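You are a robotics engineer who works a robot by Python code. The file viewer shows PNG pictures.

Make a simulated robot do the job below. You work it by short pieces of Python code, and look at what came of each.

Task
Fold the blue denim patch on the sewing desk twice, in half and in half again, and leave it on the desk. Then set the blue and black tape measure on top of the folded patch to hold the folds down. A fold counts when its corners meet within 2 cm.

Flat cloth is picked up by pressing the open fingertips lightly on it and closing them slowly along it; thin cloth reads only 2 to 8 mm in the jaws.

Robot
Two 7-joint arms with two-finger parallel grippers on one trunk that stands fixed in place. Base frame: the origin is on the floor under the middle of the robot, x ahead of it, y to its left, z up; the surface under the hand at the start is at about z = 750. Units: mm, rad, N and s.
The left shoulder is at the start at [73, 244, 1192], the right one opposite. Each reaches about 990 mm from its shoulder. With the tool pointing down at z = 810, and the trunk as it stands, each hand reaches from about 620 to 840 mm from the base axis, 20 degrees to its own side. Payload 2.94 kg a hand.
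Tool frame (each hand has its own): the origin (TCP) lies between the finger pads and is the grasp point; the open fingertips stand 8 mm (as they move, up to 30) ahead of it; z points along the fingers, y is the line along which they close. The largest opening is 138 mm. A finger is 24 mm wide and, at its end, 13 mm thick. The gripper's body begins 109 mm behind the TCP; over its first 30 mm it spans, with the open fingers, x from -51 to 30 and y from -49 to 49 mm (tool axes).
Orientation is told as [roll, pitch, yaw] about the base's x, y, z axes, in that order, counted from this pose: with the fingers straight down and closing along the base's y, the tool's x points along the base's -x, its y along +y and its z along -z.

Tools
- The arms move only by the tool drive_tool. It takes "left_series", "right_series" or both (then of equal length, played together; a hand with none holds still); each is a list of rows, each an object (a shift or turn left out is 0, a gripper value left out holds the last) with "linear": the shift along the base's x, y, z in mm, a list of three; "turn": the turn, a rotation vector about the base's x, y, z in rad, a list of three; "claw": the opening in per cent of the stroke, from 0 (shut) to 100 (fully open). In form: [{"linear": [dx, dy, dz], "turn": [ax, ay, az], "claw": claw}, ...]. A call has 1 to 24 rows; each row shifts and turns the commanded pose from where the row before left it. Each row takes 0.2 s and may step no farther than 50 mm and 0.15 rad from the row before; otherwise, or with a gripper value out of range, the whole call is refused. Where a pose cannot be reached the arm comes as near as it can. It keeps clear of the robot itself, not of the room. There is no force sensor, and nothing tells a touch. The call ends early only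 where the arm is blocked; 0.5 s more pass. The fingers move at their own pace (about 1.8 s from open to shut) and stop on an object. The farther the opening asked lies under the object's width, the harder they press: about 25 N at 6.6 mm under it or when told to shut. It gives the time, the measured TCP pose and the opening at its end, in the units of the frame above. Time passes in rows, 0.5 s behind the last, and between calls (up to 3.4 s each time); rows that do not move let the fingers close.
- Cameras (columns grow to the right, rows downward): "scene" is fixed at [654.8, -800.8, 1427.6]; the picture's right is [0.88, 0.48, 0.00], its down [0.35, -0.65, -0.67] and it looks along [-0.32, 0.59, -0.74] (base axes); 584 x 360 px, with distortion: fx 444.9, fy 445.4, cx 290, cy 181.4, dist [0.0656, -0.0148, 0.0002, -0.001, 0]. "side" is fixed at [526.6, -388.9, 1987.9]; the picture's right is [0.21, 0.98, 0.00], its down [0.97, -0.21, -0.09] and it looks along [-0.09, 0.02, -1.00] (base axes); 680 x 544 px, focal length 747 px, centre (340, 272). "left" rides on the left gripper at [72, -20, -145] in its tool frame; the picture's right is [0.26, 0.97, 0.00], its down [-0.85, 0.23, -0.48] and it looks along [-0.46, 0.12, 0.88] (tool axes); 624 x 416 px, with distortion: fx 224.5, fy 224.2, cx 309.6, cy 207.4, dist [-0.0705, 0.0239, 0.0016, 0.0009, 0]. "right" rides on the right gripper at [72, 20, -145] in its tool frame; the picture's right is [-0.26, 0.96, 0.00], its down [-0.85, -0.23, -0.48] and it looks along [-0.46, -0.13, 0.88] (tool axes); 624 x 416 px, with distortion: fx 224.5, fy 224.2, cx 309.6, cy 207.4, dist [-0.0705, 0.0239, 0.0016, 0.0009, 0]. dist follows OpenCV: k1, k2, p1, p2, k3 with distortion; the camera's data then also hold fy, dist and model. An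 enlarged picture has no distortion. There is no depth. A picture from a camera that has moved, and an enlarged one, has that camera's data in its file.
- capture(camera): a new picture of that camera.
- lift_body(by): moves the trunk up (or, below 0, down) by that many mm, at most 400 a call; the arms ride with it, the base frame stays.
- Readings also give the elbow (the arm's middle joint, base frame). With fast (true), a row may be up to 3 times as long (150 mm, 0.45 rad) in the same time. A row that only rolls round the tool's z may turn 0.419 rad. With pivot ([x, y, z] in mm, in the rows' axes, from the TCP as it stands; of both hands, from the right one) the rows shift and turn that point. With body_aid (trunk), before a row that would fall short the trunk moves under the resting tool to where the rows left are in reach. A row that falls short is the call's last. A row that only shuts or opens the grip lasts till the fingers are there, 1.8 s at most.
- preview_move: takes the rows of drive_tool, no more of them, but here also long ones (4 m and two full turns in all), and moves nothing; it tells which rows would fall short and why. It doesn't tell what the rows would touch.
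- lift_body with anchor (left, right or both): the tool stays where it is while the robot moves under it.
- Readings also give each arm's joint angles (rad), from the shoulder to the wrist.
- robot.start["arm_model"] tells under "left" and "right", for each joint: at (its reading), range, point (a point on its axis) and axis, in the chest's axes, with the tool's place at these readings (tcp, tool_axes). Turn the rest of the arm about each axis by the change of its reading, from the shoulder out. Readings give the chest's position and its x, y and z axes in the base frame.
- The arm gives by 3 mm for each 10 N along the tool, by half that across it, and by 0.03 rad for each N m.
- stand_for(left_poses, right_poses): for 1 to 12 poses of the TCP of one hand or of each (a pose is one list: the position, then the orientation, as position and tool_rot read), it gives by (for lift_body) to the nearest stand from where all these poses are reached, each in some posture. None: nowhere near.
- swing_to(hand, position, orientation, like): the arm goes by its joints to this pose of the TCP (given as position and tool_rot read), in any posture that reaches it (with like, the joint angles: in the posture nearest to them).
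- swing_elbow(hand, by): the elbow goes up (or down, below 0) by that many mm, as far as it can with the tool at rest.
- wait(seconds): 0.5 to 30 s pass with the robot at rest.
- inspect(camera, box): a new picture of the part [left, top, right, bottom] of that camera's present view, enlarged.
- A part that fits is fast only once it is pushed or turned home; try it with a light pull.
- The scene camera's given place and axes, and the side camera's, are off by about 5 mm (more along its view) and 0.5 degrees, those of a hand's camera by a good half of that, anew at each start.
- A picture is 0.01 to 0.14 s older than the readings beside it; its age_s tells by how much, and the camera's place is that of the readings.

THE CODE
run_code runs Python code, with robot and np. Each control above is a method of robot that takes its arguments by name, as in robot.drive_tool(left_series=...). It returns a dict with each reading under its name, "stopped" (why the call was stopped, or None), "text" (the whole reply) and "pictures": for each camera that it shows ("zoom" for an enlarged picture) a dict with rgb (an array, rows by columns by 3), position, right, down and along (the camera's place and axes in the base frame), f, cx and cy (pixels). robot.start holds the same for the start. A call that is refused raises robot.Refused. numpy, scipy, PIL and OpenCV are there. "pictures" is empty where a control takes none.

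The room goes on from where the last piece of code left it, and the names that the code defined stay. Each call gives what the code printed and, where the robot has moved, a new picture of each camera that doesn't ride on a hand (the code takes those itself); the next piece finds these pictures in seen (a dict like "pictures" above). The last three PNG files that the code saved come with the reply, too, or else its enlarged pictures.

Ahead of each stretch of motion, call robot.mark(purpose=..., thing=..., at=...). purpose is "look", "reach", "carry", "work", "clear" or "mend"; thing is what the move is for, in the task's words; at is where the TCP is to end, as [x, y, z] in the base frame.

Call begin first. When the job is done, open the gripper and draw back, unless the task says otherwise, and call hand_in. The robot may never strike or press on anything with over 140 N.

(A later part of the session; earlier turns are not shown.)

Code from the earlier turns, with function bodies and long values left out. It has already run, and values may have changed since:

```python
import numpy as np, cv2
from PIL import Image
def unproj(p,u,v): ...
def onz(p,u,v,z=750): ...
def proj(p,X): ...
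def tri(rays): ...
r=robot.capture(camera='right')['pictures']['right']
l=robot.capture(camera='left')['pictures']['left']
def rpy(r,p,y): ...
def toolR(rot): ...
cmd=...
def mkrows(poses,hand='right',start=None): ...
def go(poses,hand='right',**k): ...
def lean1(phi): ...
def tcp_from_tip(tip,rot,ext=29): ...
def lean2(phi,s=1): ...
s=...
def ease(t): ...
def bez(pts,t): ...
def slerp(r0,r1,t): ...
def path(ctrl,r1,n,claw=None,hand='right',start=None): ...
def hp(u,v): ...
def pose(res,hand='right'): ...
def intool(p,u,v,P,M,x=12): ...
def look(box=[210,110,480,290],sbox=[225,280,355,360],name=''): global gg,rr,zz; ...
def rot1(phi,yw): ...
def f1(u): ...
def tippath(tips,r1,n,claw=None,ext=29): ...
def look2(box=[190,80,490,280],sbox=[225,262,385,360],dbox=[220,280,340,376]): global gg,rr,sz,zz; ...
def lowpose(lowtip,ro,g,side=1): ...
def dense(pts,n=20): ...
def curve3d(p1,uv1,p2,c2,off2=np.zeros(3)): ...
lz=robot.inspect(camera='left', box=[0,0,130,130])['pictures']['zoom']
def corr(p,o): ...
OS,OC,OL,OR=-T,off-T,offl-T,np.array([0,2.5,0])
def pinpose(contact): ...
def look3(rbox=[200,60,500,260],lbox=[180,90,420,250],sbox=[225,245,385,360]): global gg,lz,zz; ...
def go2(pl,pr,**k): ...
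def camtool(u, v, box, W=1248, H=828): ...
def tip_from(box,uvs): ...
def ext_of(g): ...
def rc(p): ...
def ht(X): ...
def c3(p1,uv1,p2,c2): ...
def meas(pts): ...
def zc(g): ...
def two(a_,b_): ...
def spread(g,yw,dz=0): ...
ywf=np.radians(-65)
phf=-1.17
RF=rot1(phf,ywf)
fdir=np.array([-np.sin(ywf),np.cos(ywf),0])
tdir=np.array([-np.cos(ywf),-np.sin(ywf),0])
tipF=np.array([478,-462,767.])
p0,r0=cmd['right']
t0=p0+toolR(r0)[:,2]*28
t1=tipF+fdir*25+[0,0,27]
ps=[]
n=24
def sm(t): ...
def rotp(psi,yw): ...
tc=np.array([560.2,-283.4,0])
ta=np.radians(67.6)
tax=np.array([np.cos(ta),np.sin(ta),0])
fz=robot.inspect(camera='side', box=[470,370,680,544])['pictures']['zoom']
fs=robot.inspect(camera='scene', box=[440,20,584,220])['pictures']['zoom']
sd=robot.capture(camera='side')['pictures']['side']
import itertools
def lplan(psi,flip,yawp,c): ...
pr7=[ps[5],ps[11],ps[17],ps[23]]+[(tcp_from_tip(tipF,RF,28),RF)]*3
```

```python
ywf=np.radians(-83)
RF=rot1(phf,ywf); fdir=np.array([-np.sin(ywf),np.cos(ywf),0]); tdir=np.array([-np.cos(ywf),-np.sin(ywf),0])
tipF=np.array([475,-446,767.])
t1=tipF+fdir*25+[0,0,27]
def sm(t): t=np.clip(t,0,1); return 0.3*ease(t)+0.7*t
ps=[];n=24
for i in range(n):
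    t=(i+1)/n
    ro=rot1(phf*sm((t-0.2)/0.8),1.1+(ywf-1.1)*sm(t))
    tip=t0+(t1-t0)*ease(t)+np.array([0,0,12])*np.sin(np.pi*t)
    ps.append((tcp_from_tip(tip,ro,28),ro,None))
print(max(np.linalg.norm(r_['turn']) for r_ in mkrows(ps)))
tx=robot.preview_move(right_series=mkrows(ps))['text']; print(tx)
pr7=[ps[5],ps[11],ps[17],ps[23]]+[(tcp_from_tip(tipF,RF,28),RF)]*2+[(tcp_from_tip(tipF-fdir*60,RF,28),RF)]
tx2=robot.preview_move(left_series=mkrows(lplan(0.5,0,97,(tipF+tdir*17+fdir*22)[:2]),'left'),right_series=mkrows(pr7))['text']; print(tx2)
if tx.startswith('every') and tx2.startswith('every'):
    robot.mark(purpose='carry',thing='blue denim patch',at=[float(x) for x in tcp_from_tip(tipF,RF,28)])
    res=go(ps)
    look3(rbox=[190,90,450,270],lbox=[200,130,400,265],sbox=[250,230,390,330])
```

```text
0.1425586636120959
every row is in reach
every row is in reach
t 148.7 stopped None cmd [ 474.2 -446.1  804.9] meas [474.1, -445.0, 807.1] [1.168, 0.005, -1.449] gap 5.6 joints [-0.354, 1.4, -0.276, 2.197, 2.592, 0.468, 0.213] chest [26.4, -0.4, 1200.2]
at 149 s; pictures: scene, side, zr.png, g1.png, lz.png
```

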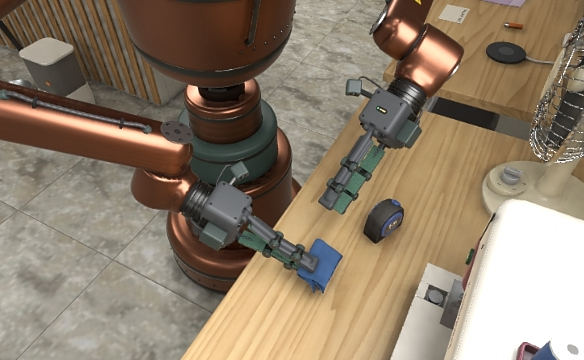

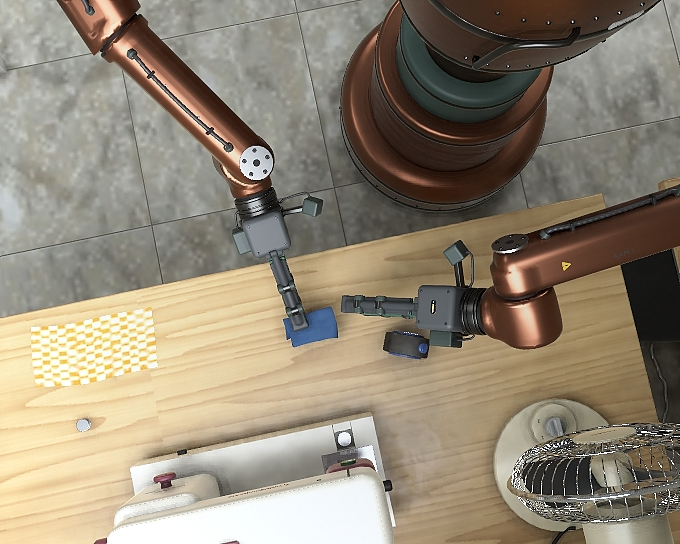

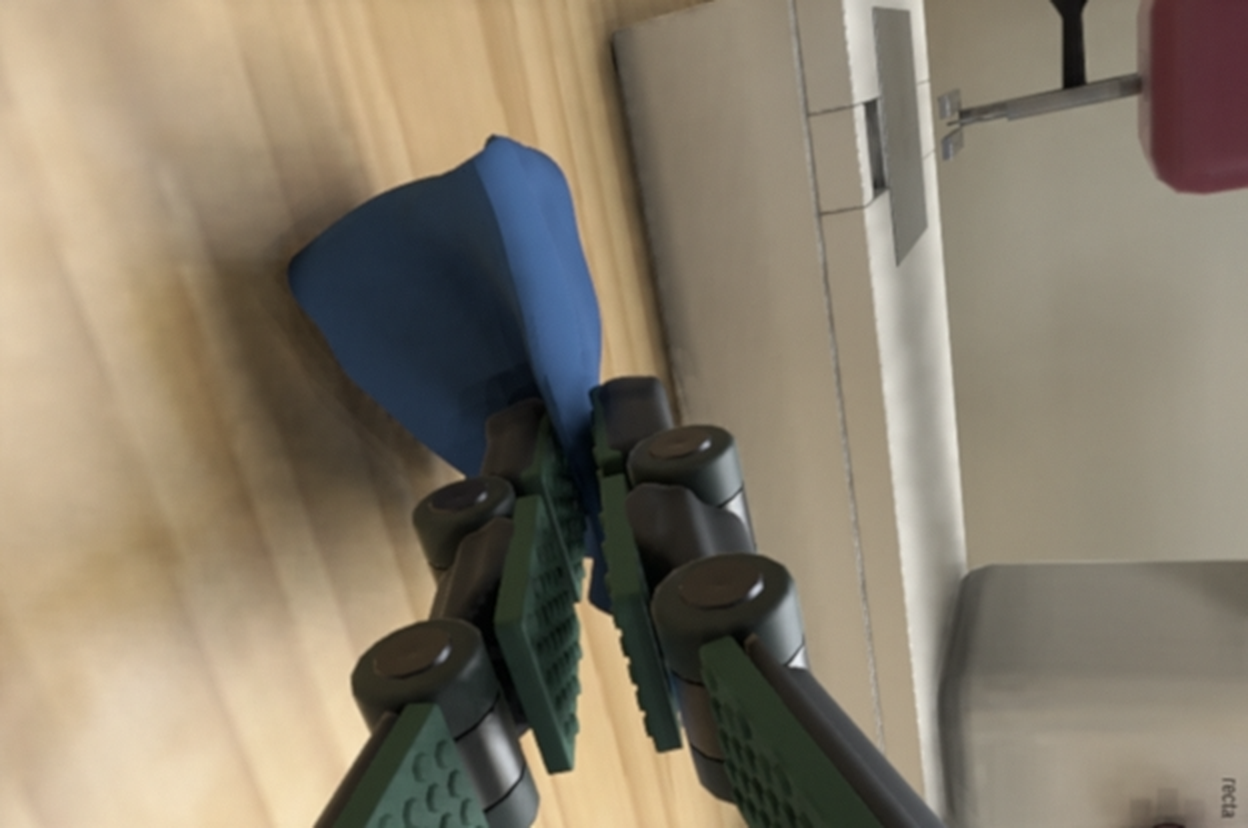

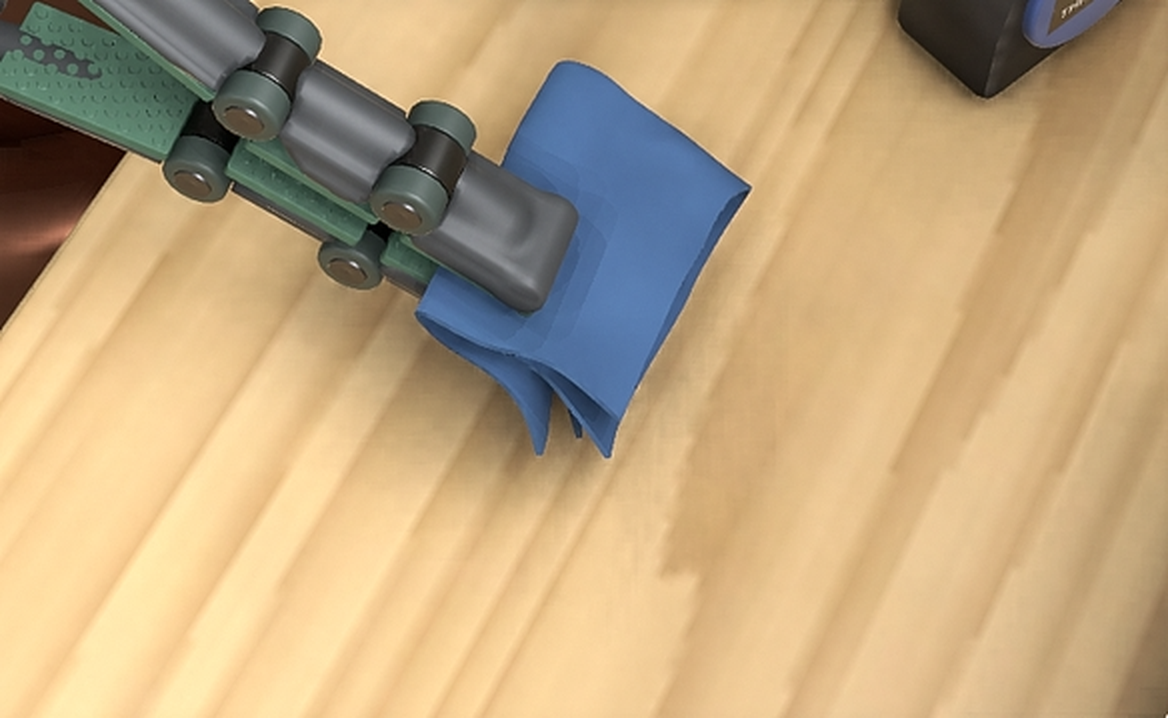

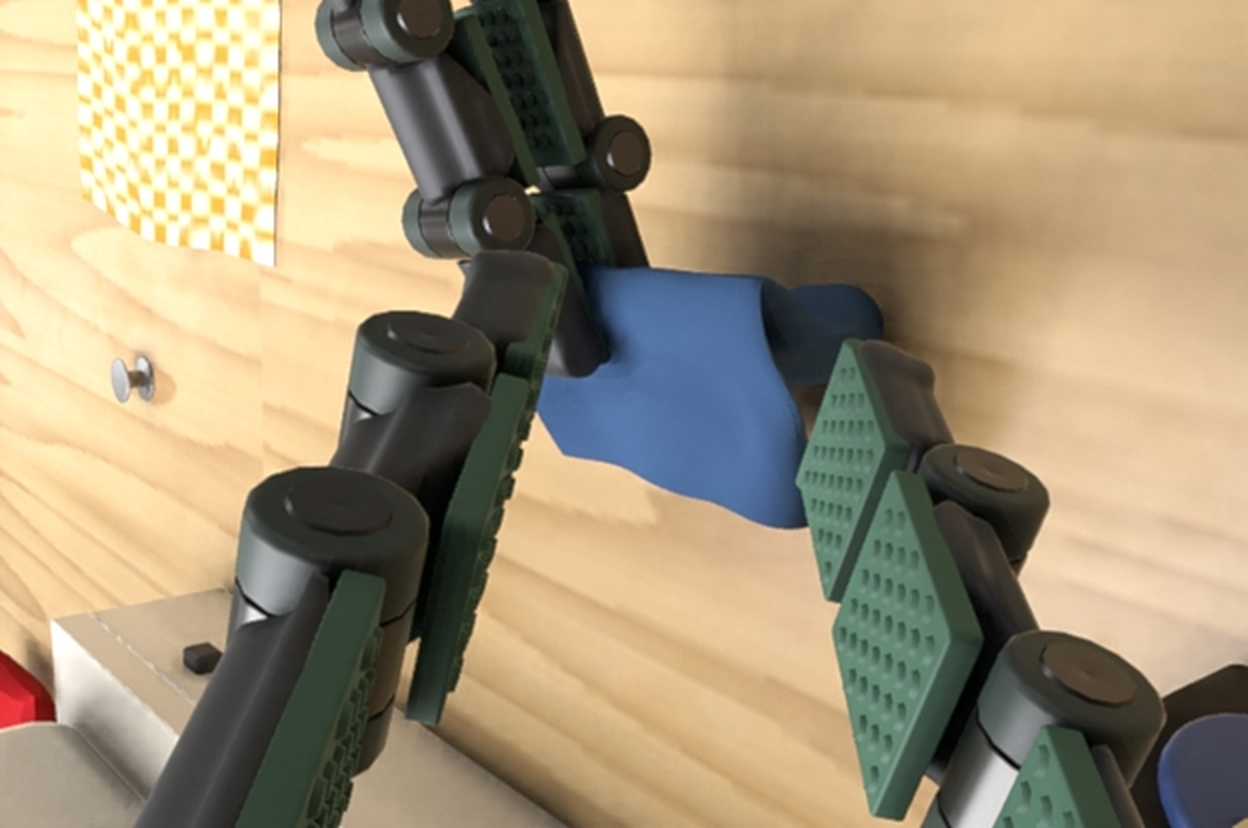

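```python
import inspect as _i
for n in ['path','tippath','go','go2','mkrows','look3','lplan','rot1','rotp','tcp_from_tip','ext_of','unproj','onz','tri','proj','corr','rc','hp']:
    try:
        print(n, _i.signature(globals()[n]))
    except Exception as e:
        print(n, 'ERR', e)
print({k:(np.round(v[0],1), np.round(rpy(v[1]),3)) for k,v in cmd.items()})
print(tipF, fdir, tdir, tc, ta, tax)
from PIL import Image
s=robot.capture(camera='scene')['pictures']['scene']
Image.fromarray(s['rgb']).resize((1168,720),Image.LANCZOS).save('s.png')
r=robot.capture(camera='right')['pictures']['right']
Image.fromarray(r['rgb']).resize((1248,832),Image.LANCZOS).save('r.png')
l=robot.capture(camera='left')['pictures']['left']
Image.fromarray(l['rgb']).resize((1248,832),Image.LANCZOS).save('l.png')
```

```text
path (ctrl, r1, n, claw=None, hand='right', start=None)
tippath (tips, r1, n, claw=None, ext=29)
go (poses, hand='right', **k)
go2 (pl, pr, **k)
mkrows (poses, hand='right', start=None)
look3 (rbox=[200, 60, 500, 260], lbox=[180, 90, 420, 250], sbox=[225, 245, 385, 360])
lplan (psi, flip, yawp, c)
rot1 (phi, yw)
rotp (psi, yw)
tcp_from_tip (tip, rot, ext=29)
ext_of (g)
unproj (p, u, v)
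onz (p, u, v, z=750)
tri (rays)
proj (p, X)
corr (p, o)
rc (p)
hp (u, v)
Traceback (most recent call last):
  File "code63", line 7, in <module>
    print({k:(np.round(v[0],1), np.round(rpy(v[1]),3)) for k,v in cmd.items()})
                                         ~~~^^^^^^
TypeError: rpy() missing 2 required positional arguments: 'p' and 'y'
at 149 s; pictures: none, as the robot has not moved
```

```python
print({k:(np.round(v[0],1), np.round(v[1].as_matrix(),3)) for k,v in cmd.items()})
print(tipF, fdir, tdir, tc, ta, tax)
from PIL import Image
s=robot.capture(camera='scene')['pictures']['scene']
Image.fromarray(s['rgb']).resize((1168,720),Image.LANCZOS).save('s.png')
r=robot.capture(camera='right')['pictures']['right']
Image.fromarray(r['rgb']).resize((1248,832),Image.LANCZOS).save('r.png')
l=robot.capture(camera='left')['pictures']['left']
Image.fromarray(l['rgb']).resize((1248,832),Image.LANCZOS).save('l.png')
```

```text
{'right': (array([ 474.2, -446.1,  804.9]), array([[ 0.1,  0.4, -0.9],
       [-1. ,  0. , -0.1],
       [ 0. ,  0.9,  0.4]])), 'left': (array([ 492., -335.,  865.]), array([[ 1. ,  0.2,  0.2],
       [-0.3,  0.6,  0.7],
       [ 0. , -0.8,  0.6]]))}
[ 475. -446.  767.] [1.  0.1 0. ] [-0.1  1.   0. ] [ 560.2 -283.4    0. ] 1.1798425743481666 [0.4 0.9 0. ]
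at 149 s; pictures: s.png, r.png, l.png
```

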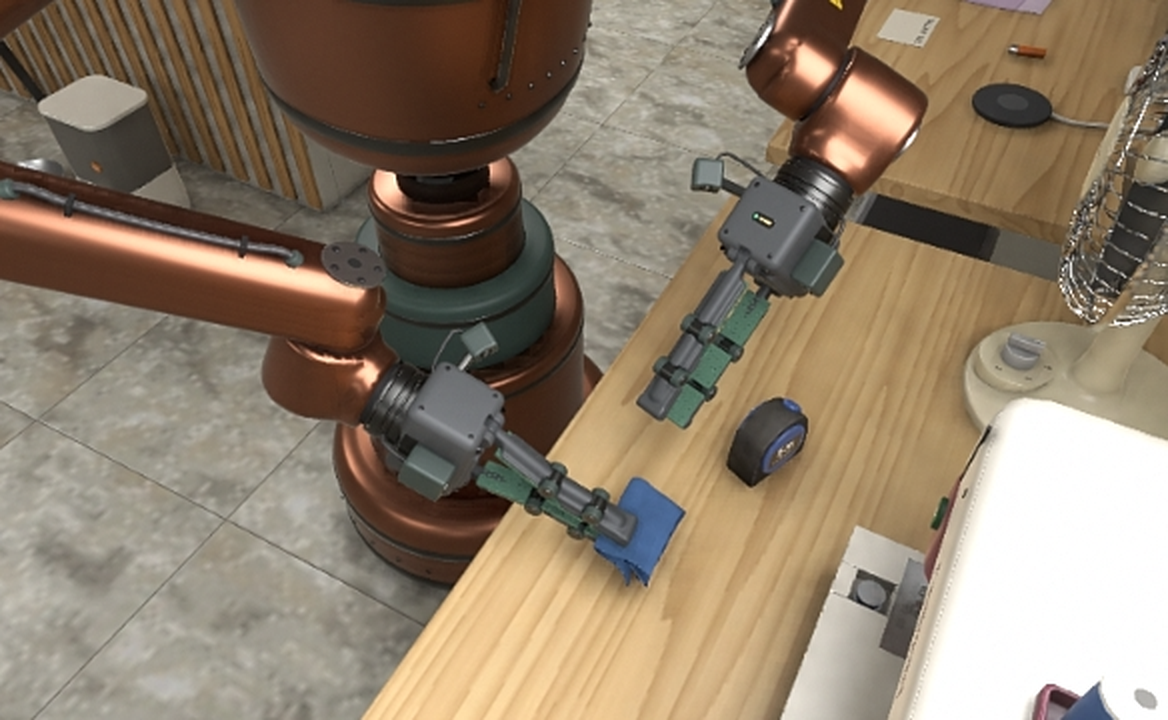

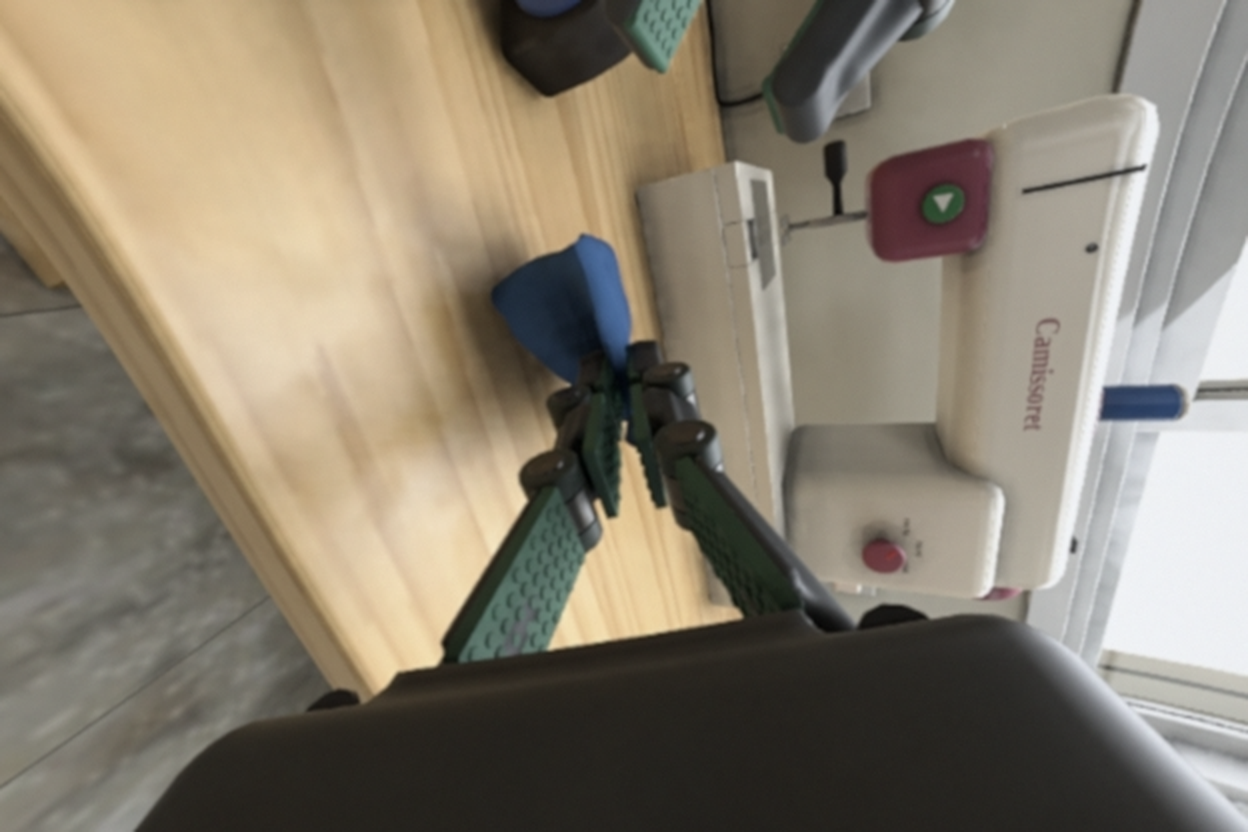

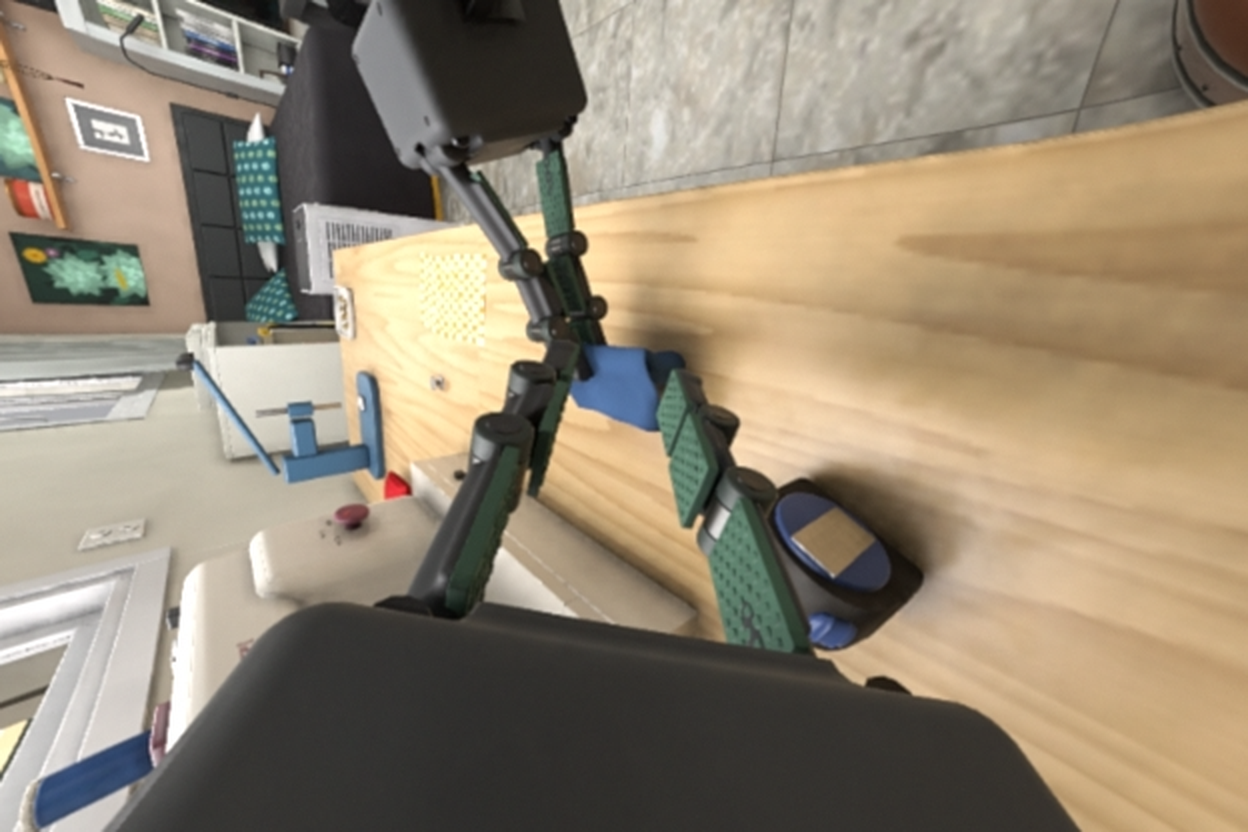

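```python
np.set_printoptions(precision=3,suppress=True)
look3(rbox=[220,100,380,230],lbox=[260,140,380,240],sbox=[280,225,360,305])
print(cmd['right'][1].as_matrix())
```

```text
[[ 0.122  0.387 -0.914]
 [-0.993  0.048 -0.112]
 [ 0.     0.921  0.39 ]]
at 149 s; pictures: zr.png, g1.png, lz.png
```

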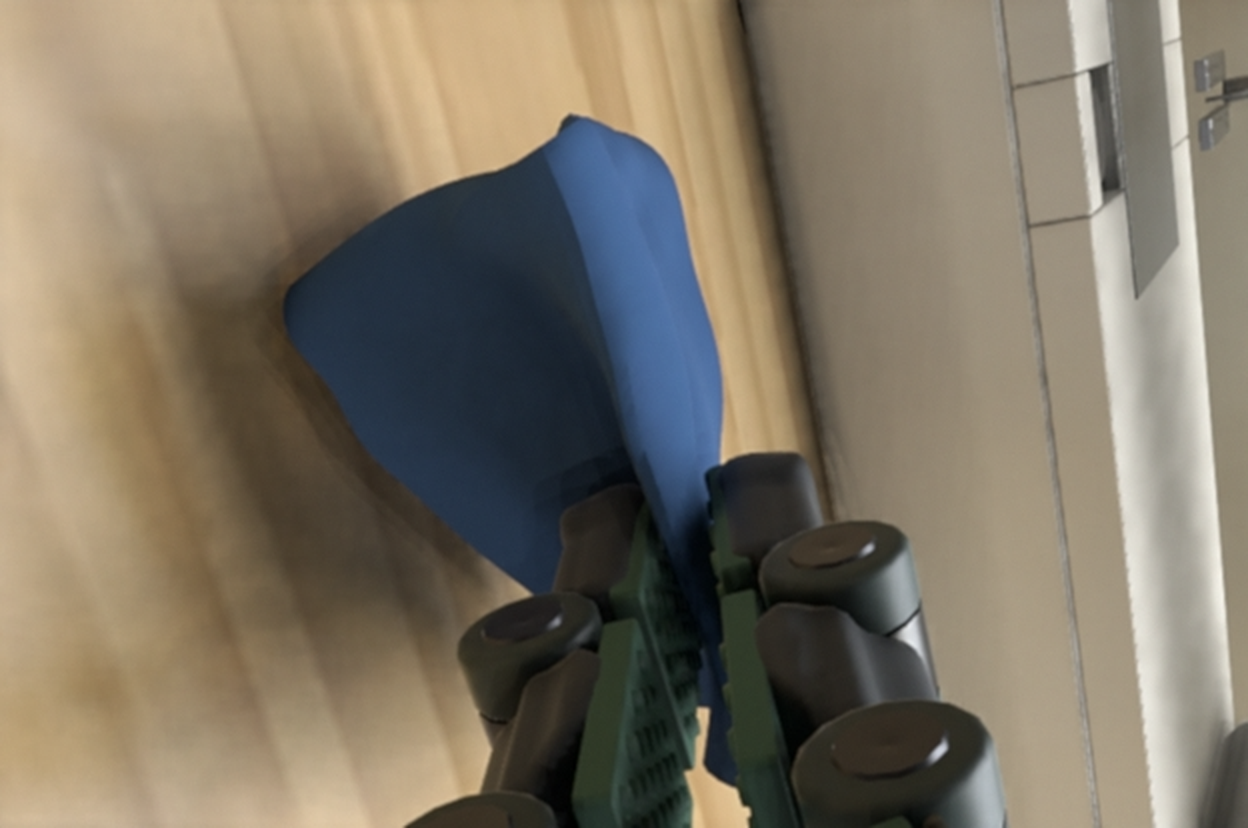

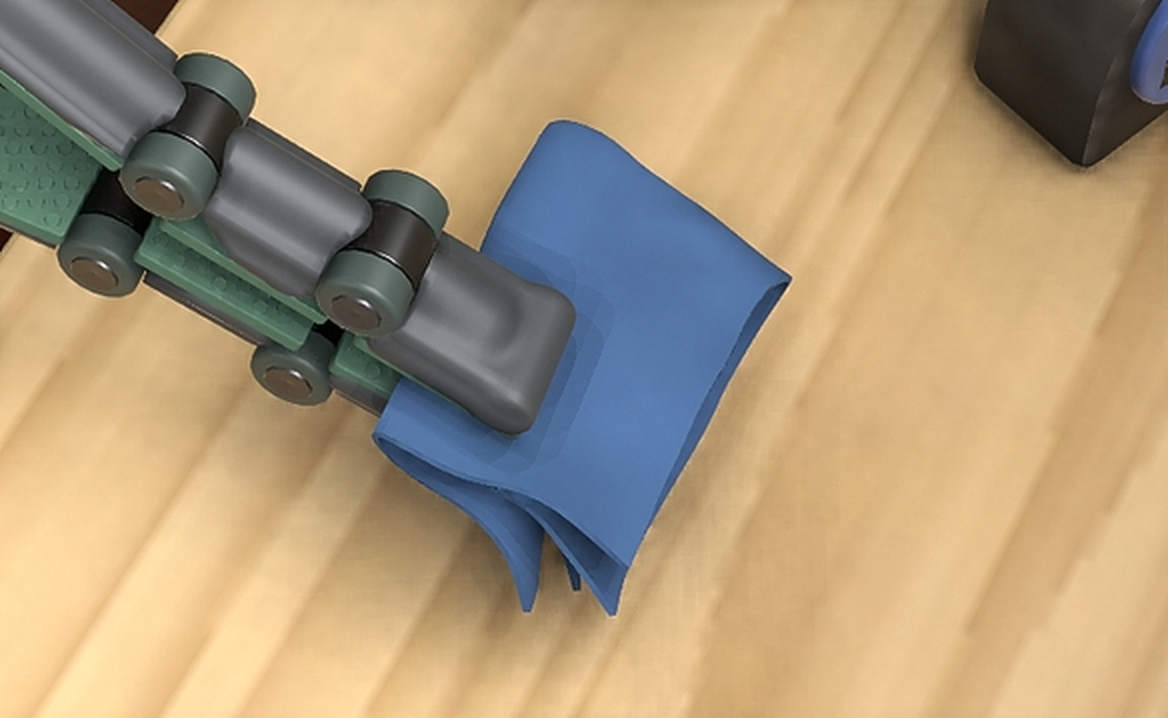

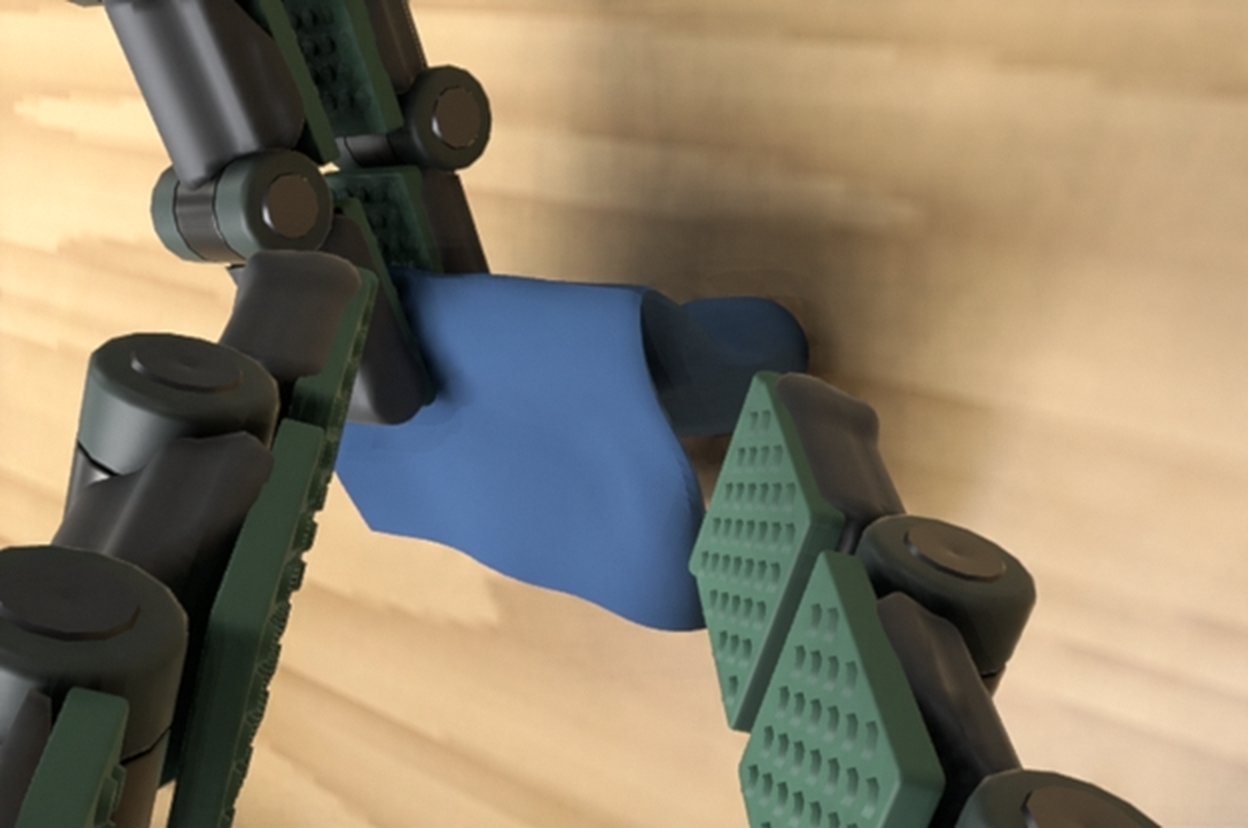

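```python
import inspect as _i
print(OC,OS)
print(tri([unproj(rc(zz),*hp(285,305)),unproj(lz,*hp(790,312))]))
print(tri([unproj(rc(zz),*hp(575,118)),unproj(lz,*hp(645,292)),unproj(corr(gg,OC),*hp(560,125))]))
```

```text
[ 8.817 -1.735  0.   ] [-1. -3. -0.]
(array([ 487.481, -400.018,  751.108]), [np.float64(0.7392875097385075), np.float64(0.7392875097386844)])
(array([ 479.505, -387.328,  800.722]), [np.float64(2.557317279412066), np.float64(2.508726382735639), np.float64(3.47337383576936)])
at 149 s; pictures: none, as the robot has not moved
```

```python
t0=cmd['right'][0]+toolR(RF)[:,2]*28
print(t0)
tipF=np.array([*(t0[:2]-fdir[:2]*40),767.])
print(tipF)
poses=tippath([t0-fdir*22+[0,0,-9],tipF],RF,10,ext=28)
for p in poses: print(np.round(p[0],1))
pv=robot.preview_move(right_series=mkrows(poses+[(poses[-1][0]-fdir*30,RF,None),(poses[-1][0]-fdir*60,RF,None),(poses[-1][0]-fdir*60+[0,0,60],RF,None)]))
print(pv['text'])
```

```text
[ 499.814 -442.953  794.   ]
[ 460.112 -447.828  767.   ]
[ 473.2 -446.2  804.5]
[ 470.1 -446.6  803.1]
[ 465.4 -447.2  800.8]
[ 459.6 -447.9  797.6]
[ 453.4 -448.7  793.7]
[ 447.3 -449.4  789.3]
[ 442.1 -450.   785. ]
[ 438.  -450.5  781.3]
[ 435.4 -450.9  778.8]
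[ 434.5 -451.   777.9]
every row is in reach
at 149 s; pictures: scene, side
```

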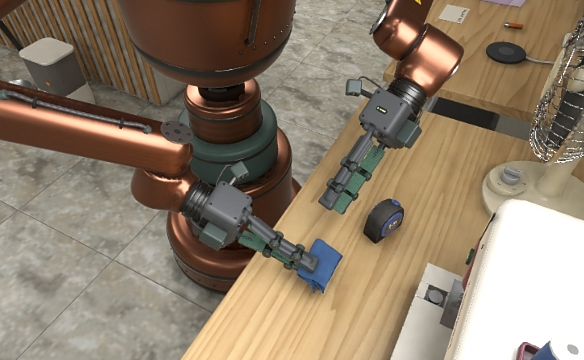

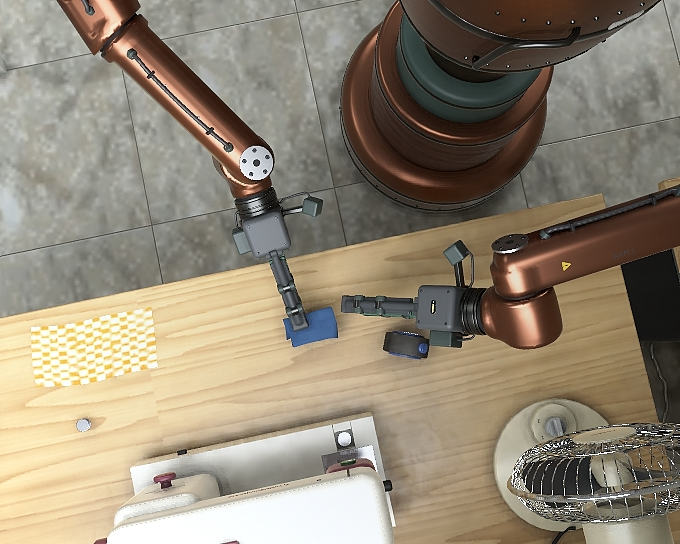

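```python
robot.mark(purpose='work',thing='blue denim patch',at=[float(x) for x in poses[-1][0]])
res=go(poses)
look3(rbox=[220,100,380,230],lbox=[240,110,400,230],sbox=[262,232,342,312])
```

```text
t 151.2 stopped None cmd [ 434.523 -450.97   777.924] meas [432.8, -449.6, 779.7] [1.17, 0.005, -1.449] gap 5.6 joints [-0.496, 1.307, -0.225, 2.199, 2.416, 0.429, 0.264] chest [26.0, -0.3, 1200.2]
at 151 s; pictures: scene, side, zr.png, g1.png, lz.png
```

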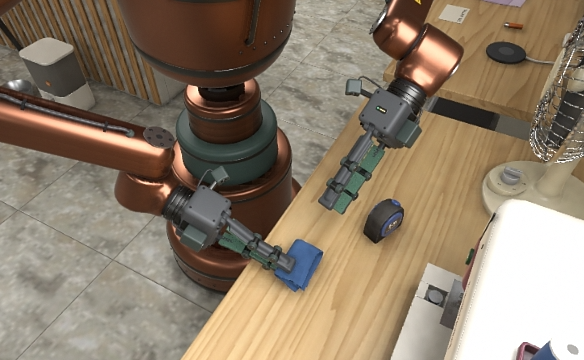

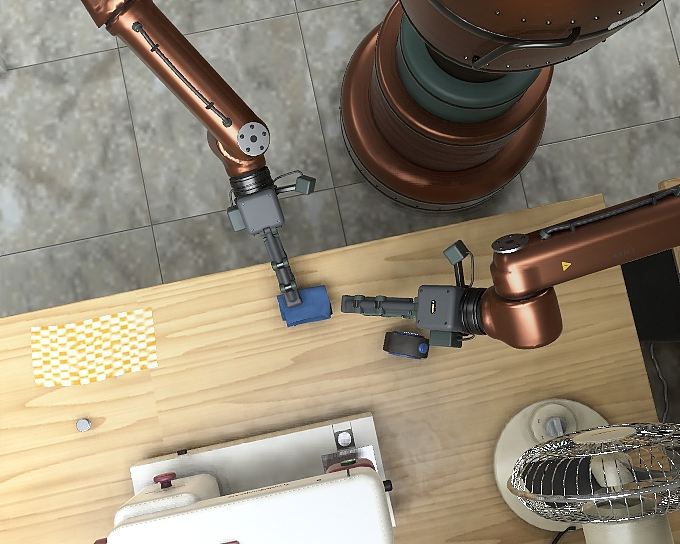

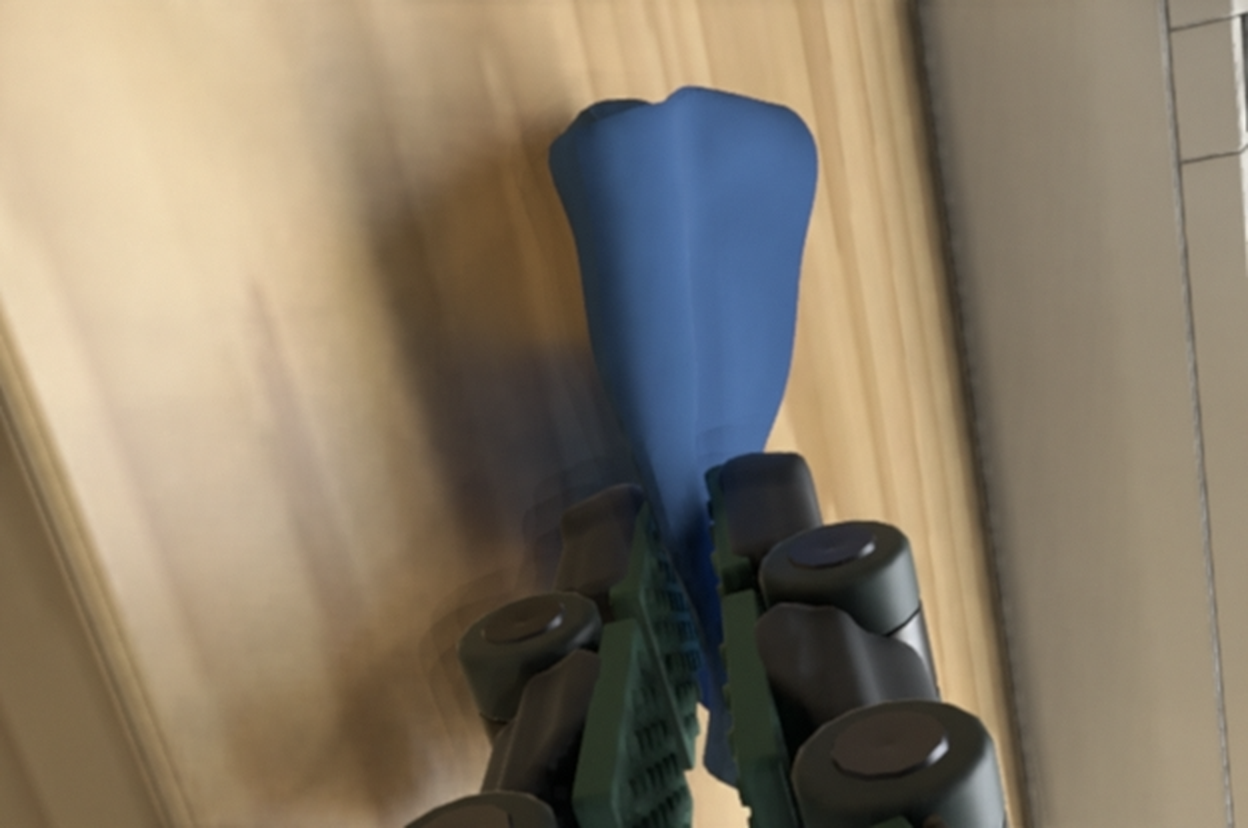

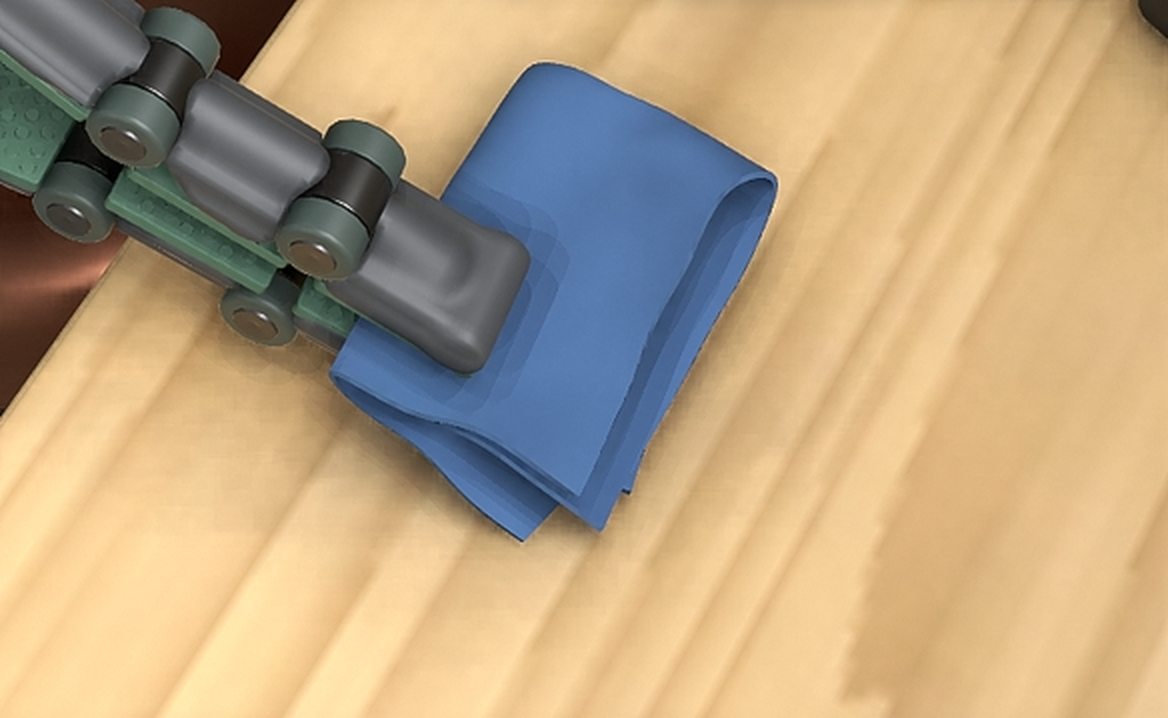

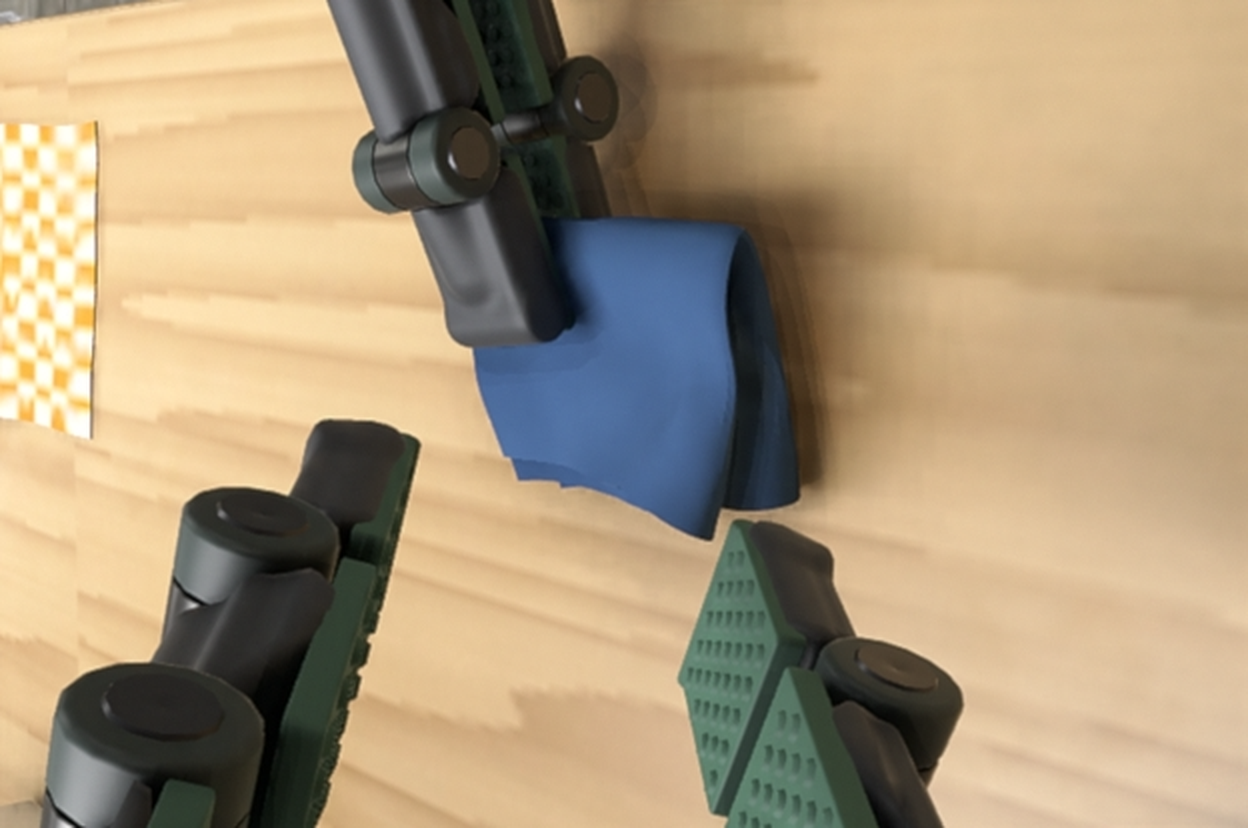

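```python
sz=robot.inspect(camera='side', box=[262,270,352,342])['pictures']['zoom']
Image.fromarray(sz['rgb']).resize((1360,1088),Image.LANCZOS).save('sz.png')
print(sz['rgb'].shape)
for n,(u,v),z in [('A',(583,495),757),('B',(601,531),753),('C',(630,491),752),('D',(522,541),751)]:
    print(n, onz(corr(gg,OC),*hp(u,v),z))
```

```text
(544, 680, 3)
A [ 485.408 -461.313  757.   ]
B [ 490.796 -464.296  753.   ]
C [ 491.538 -453.876  752.   ]
D [ 478.415 -472.098  751.   ]
at 151 s; pictures: sz.png
```

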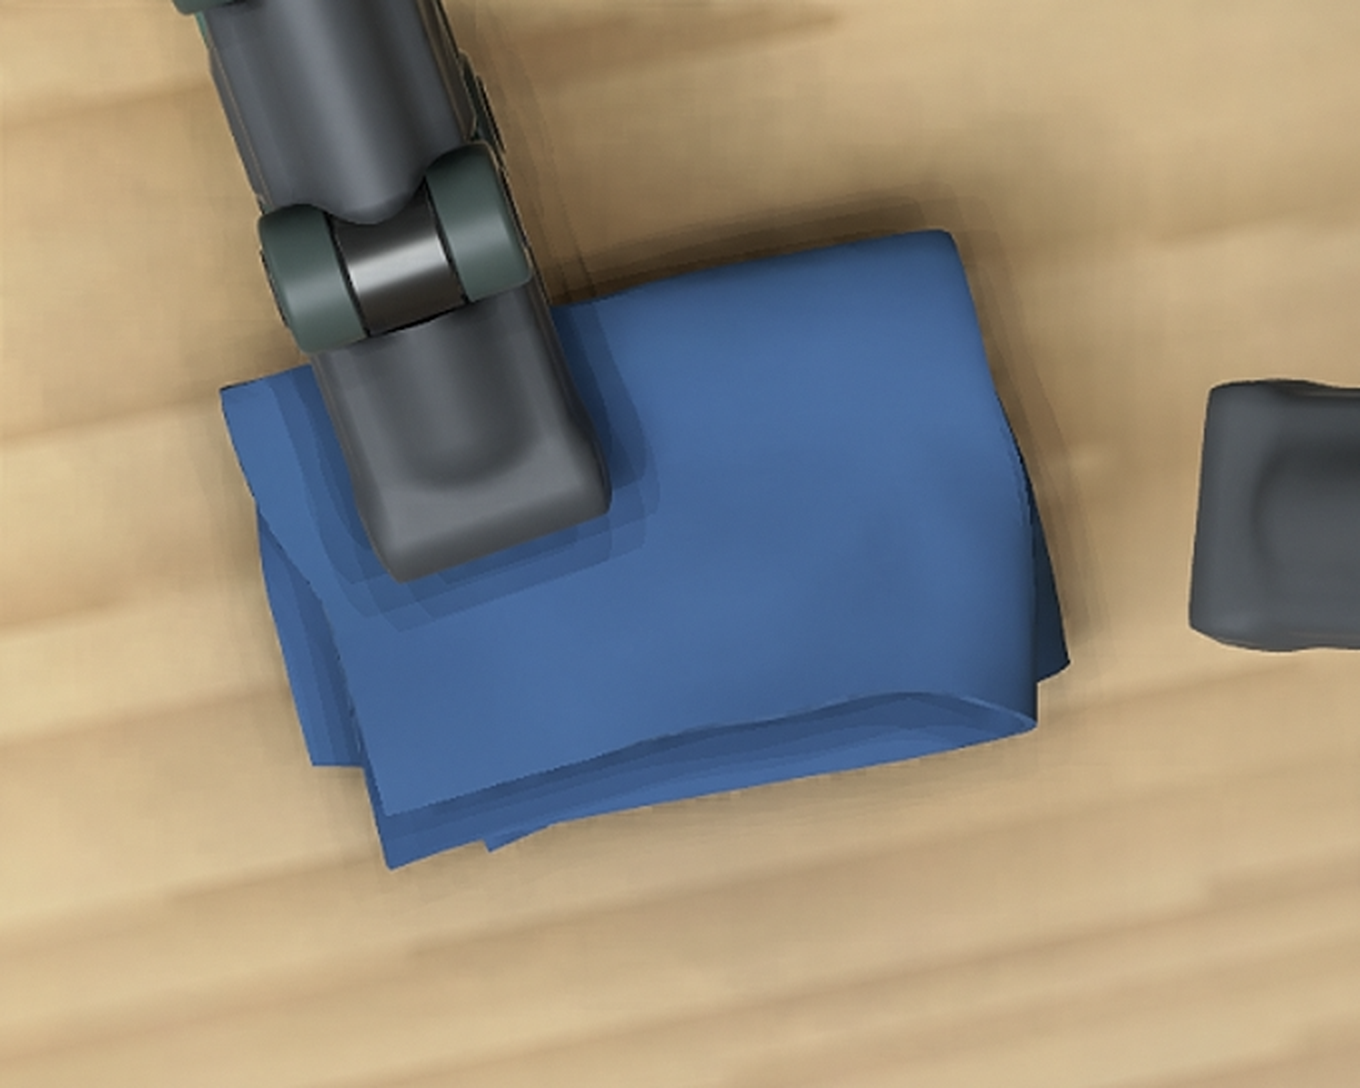

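```python
cs={}
for n,g_,s_ in [('A',(583,495),(386,816)),('B',(601,531),(390,869)),('C',(630,491),(489,852)),('D',(522,541),(313,766))]:
    X,e=tri([unproj(corr(gg,OC),*hp(*g_)),unproj(corr(sz,OS),*hp(*s_))])
    cs[n]=X; print(n,X,np.round(e,1), onz(corr(sz,OS),*hp(*s_),753))
for a,b in ['AB','DC','AD','BC','AC','BD']: print(a,b,np.linalg.norm(cs[a]-cs[b]), (cs[a]-cs[b])@fdir, (cs[a]-cs[b])@tdir)
print('fA',tri([unproj(corr(gg,OC),*hp(776,180)),unproj(corr(sz,OS),*hp(1036,722)),unproj(lz,*hp(711,540))]))
print('fD',tri([unproj(corr(sz,OS),*hp(1070,662)),unproj(lz,*hp(799,499))]))
print('crease open end',tri([unproj(corr(gg,OC),*hp(331,375)),unproj(corr(sz,OS),*hp(221,388))]))
print('crease tube end',tri([unproj(corr(gg,OC),*hp(540,64)),unproj(corr(sz,OS),*hp(945,232)),unproj(lz,*hp(738,226))]))
```

```text
A [ 487.031 -464.947  764.156] [0.1 0.1] [ 486.571 -465.701  753.   ]
B [ 492.1   -466.279  757.219] [0.4 0.4] [ 492.311 -466.435  753.   ]
C [ 492.545 -455.462  755.269] [0.3 0.3] [ 492.738 -455.498  753.   ]
D [ 479.155 -472.601  752.33 ] [0.4 0.4] [ 479.586 -472.4    753.   ]
A B 8.694652706714743 -4.869184966245023 1.9398857323665983
D C 21.94727747443782 -15.378783671047886 -15.379869434483998
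A D 16.13900284664536 8.75033396909468 6.6370012226964485
B C 11.00084097308206 -1.7592647357081834 -10.682753944154147
A C 14.119329582787538 -6.6284497019532065 -8.742868211787549
B D 15.213559896811137 13.619518935339704 4.697115490329851
fA (array([ 493.522, -392.887,  774.745]), [np.float64(2.3161389467109834), np.float64(2.007690846773248), np.float64(4.195548158884902)])
fD (array([ 488.181, -388.513,  755.618]), [np.float64(2.570455607282135), np.float64(2.570455607282016)])
crease open end (array([ 438.739, -472.227,  778.244]), [np.float64(0.15821093878342243), np.float64(0.1582109387834645)])
crease tube end (array([ 440.752, -391.992,  775.991]), [np.float64(1.3958925628224714), np.float64(2.468730630341025), np.float64(3.7519665732029805)])
at 151 s; pictures: none, as the robot has not moved
```

```python
g2=robot.inspect(camera='scene', box=[278,268,314,296])['pictures']['zoom']
Image.fromarray(g2['rgb']).resize((g2['rgb'].shape[1]*2,g2['rgb'].shape[0]*2),Image.LANCZOS).save('g2.png')
print(g2['rgb'].shape,g2['f'])
s2=robot.inspect(camera='side', box=[268,290,318,330])['pictures']['zoom']
Image.fromarray(s2['rgb']).resize((1360,1088),Image.LANCZOS).save('s2.png')
```

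```text
(359, 584, 3) 5784.2
at 151 s; pictures: g2.png, s2.png
```

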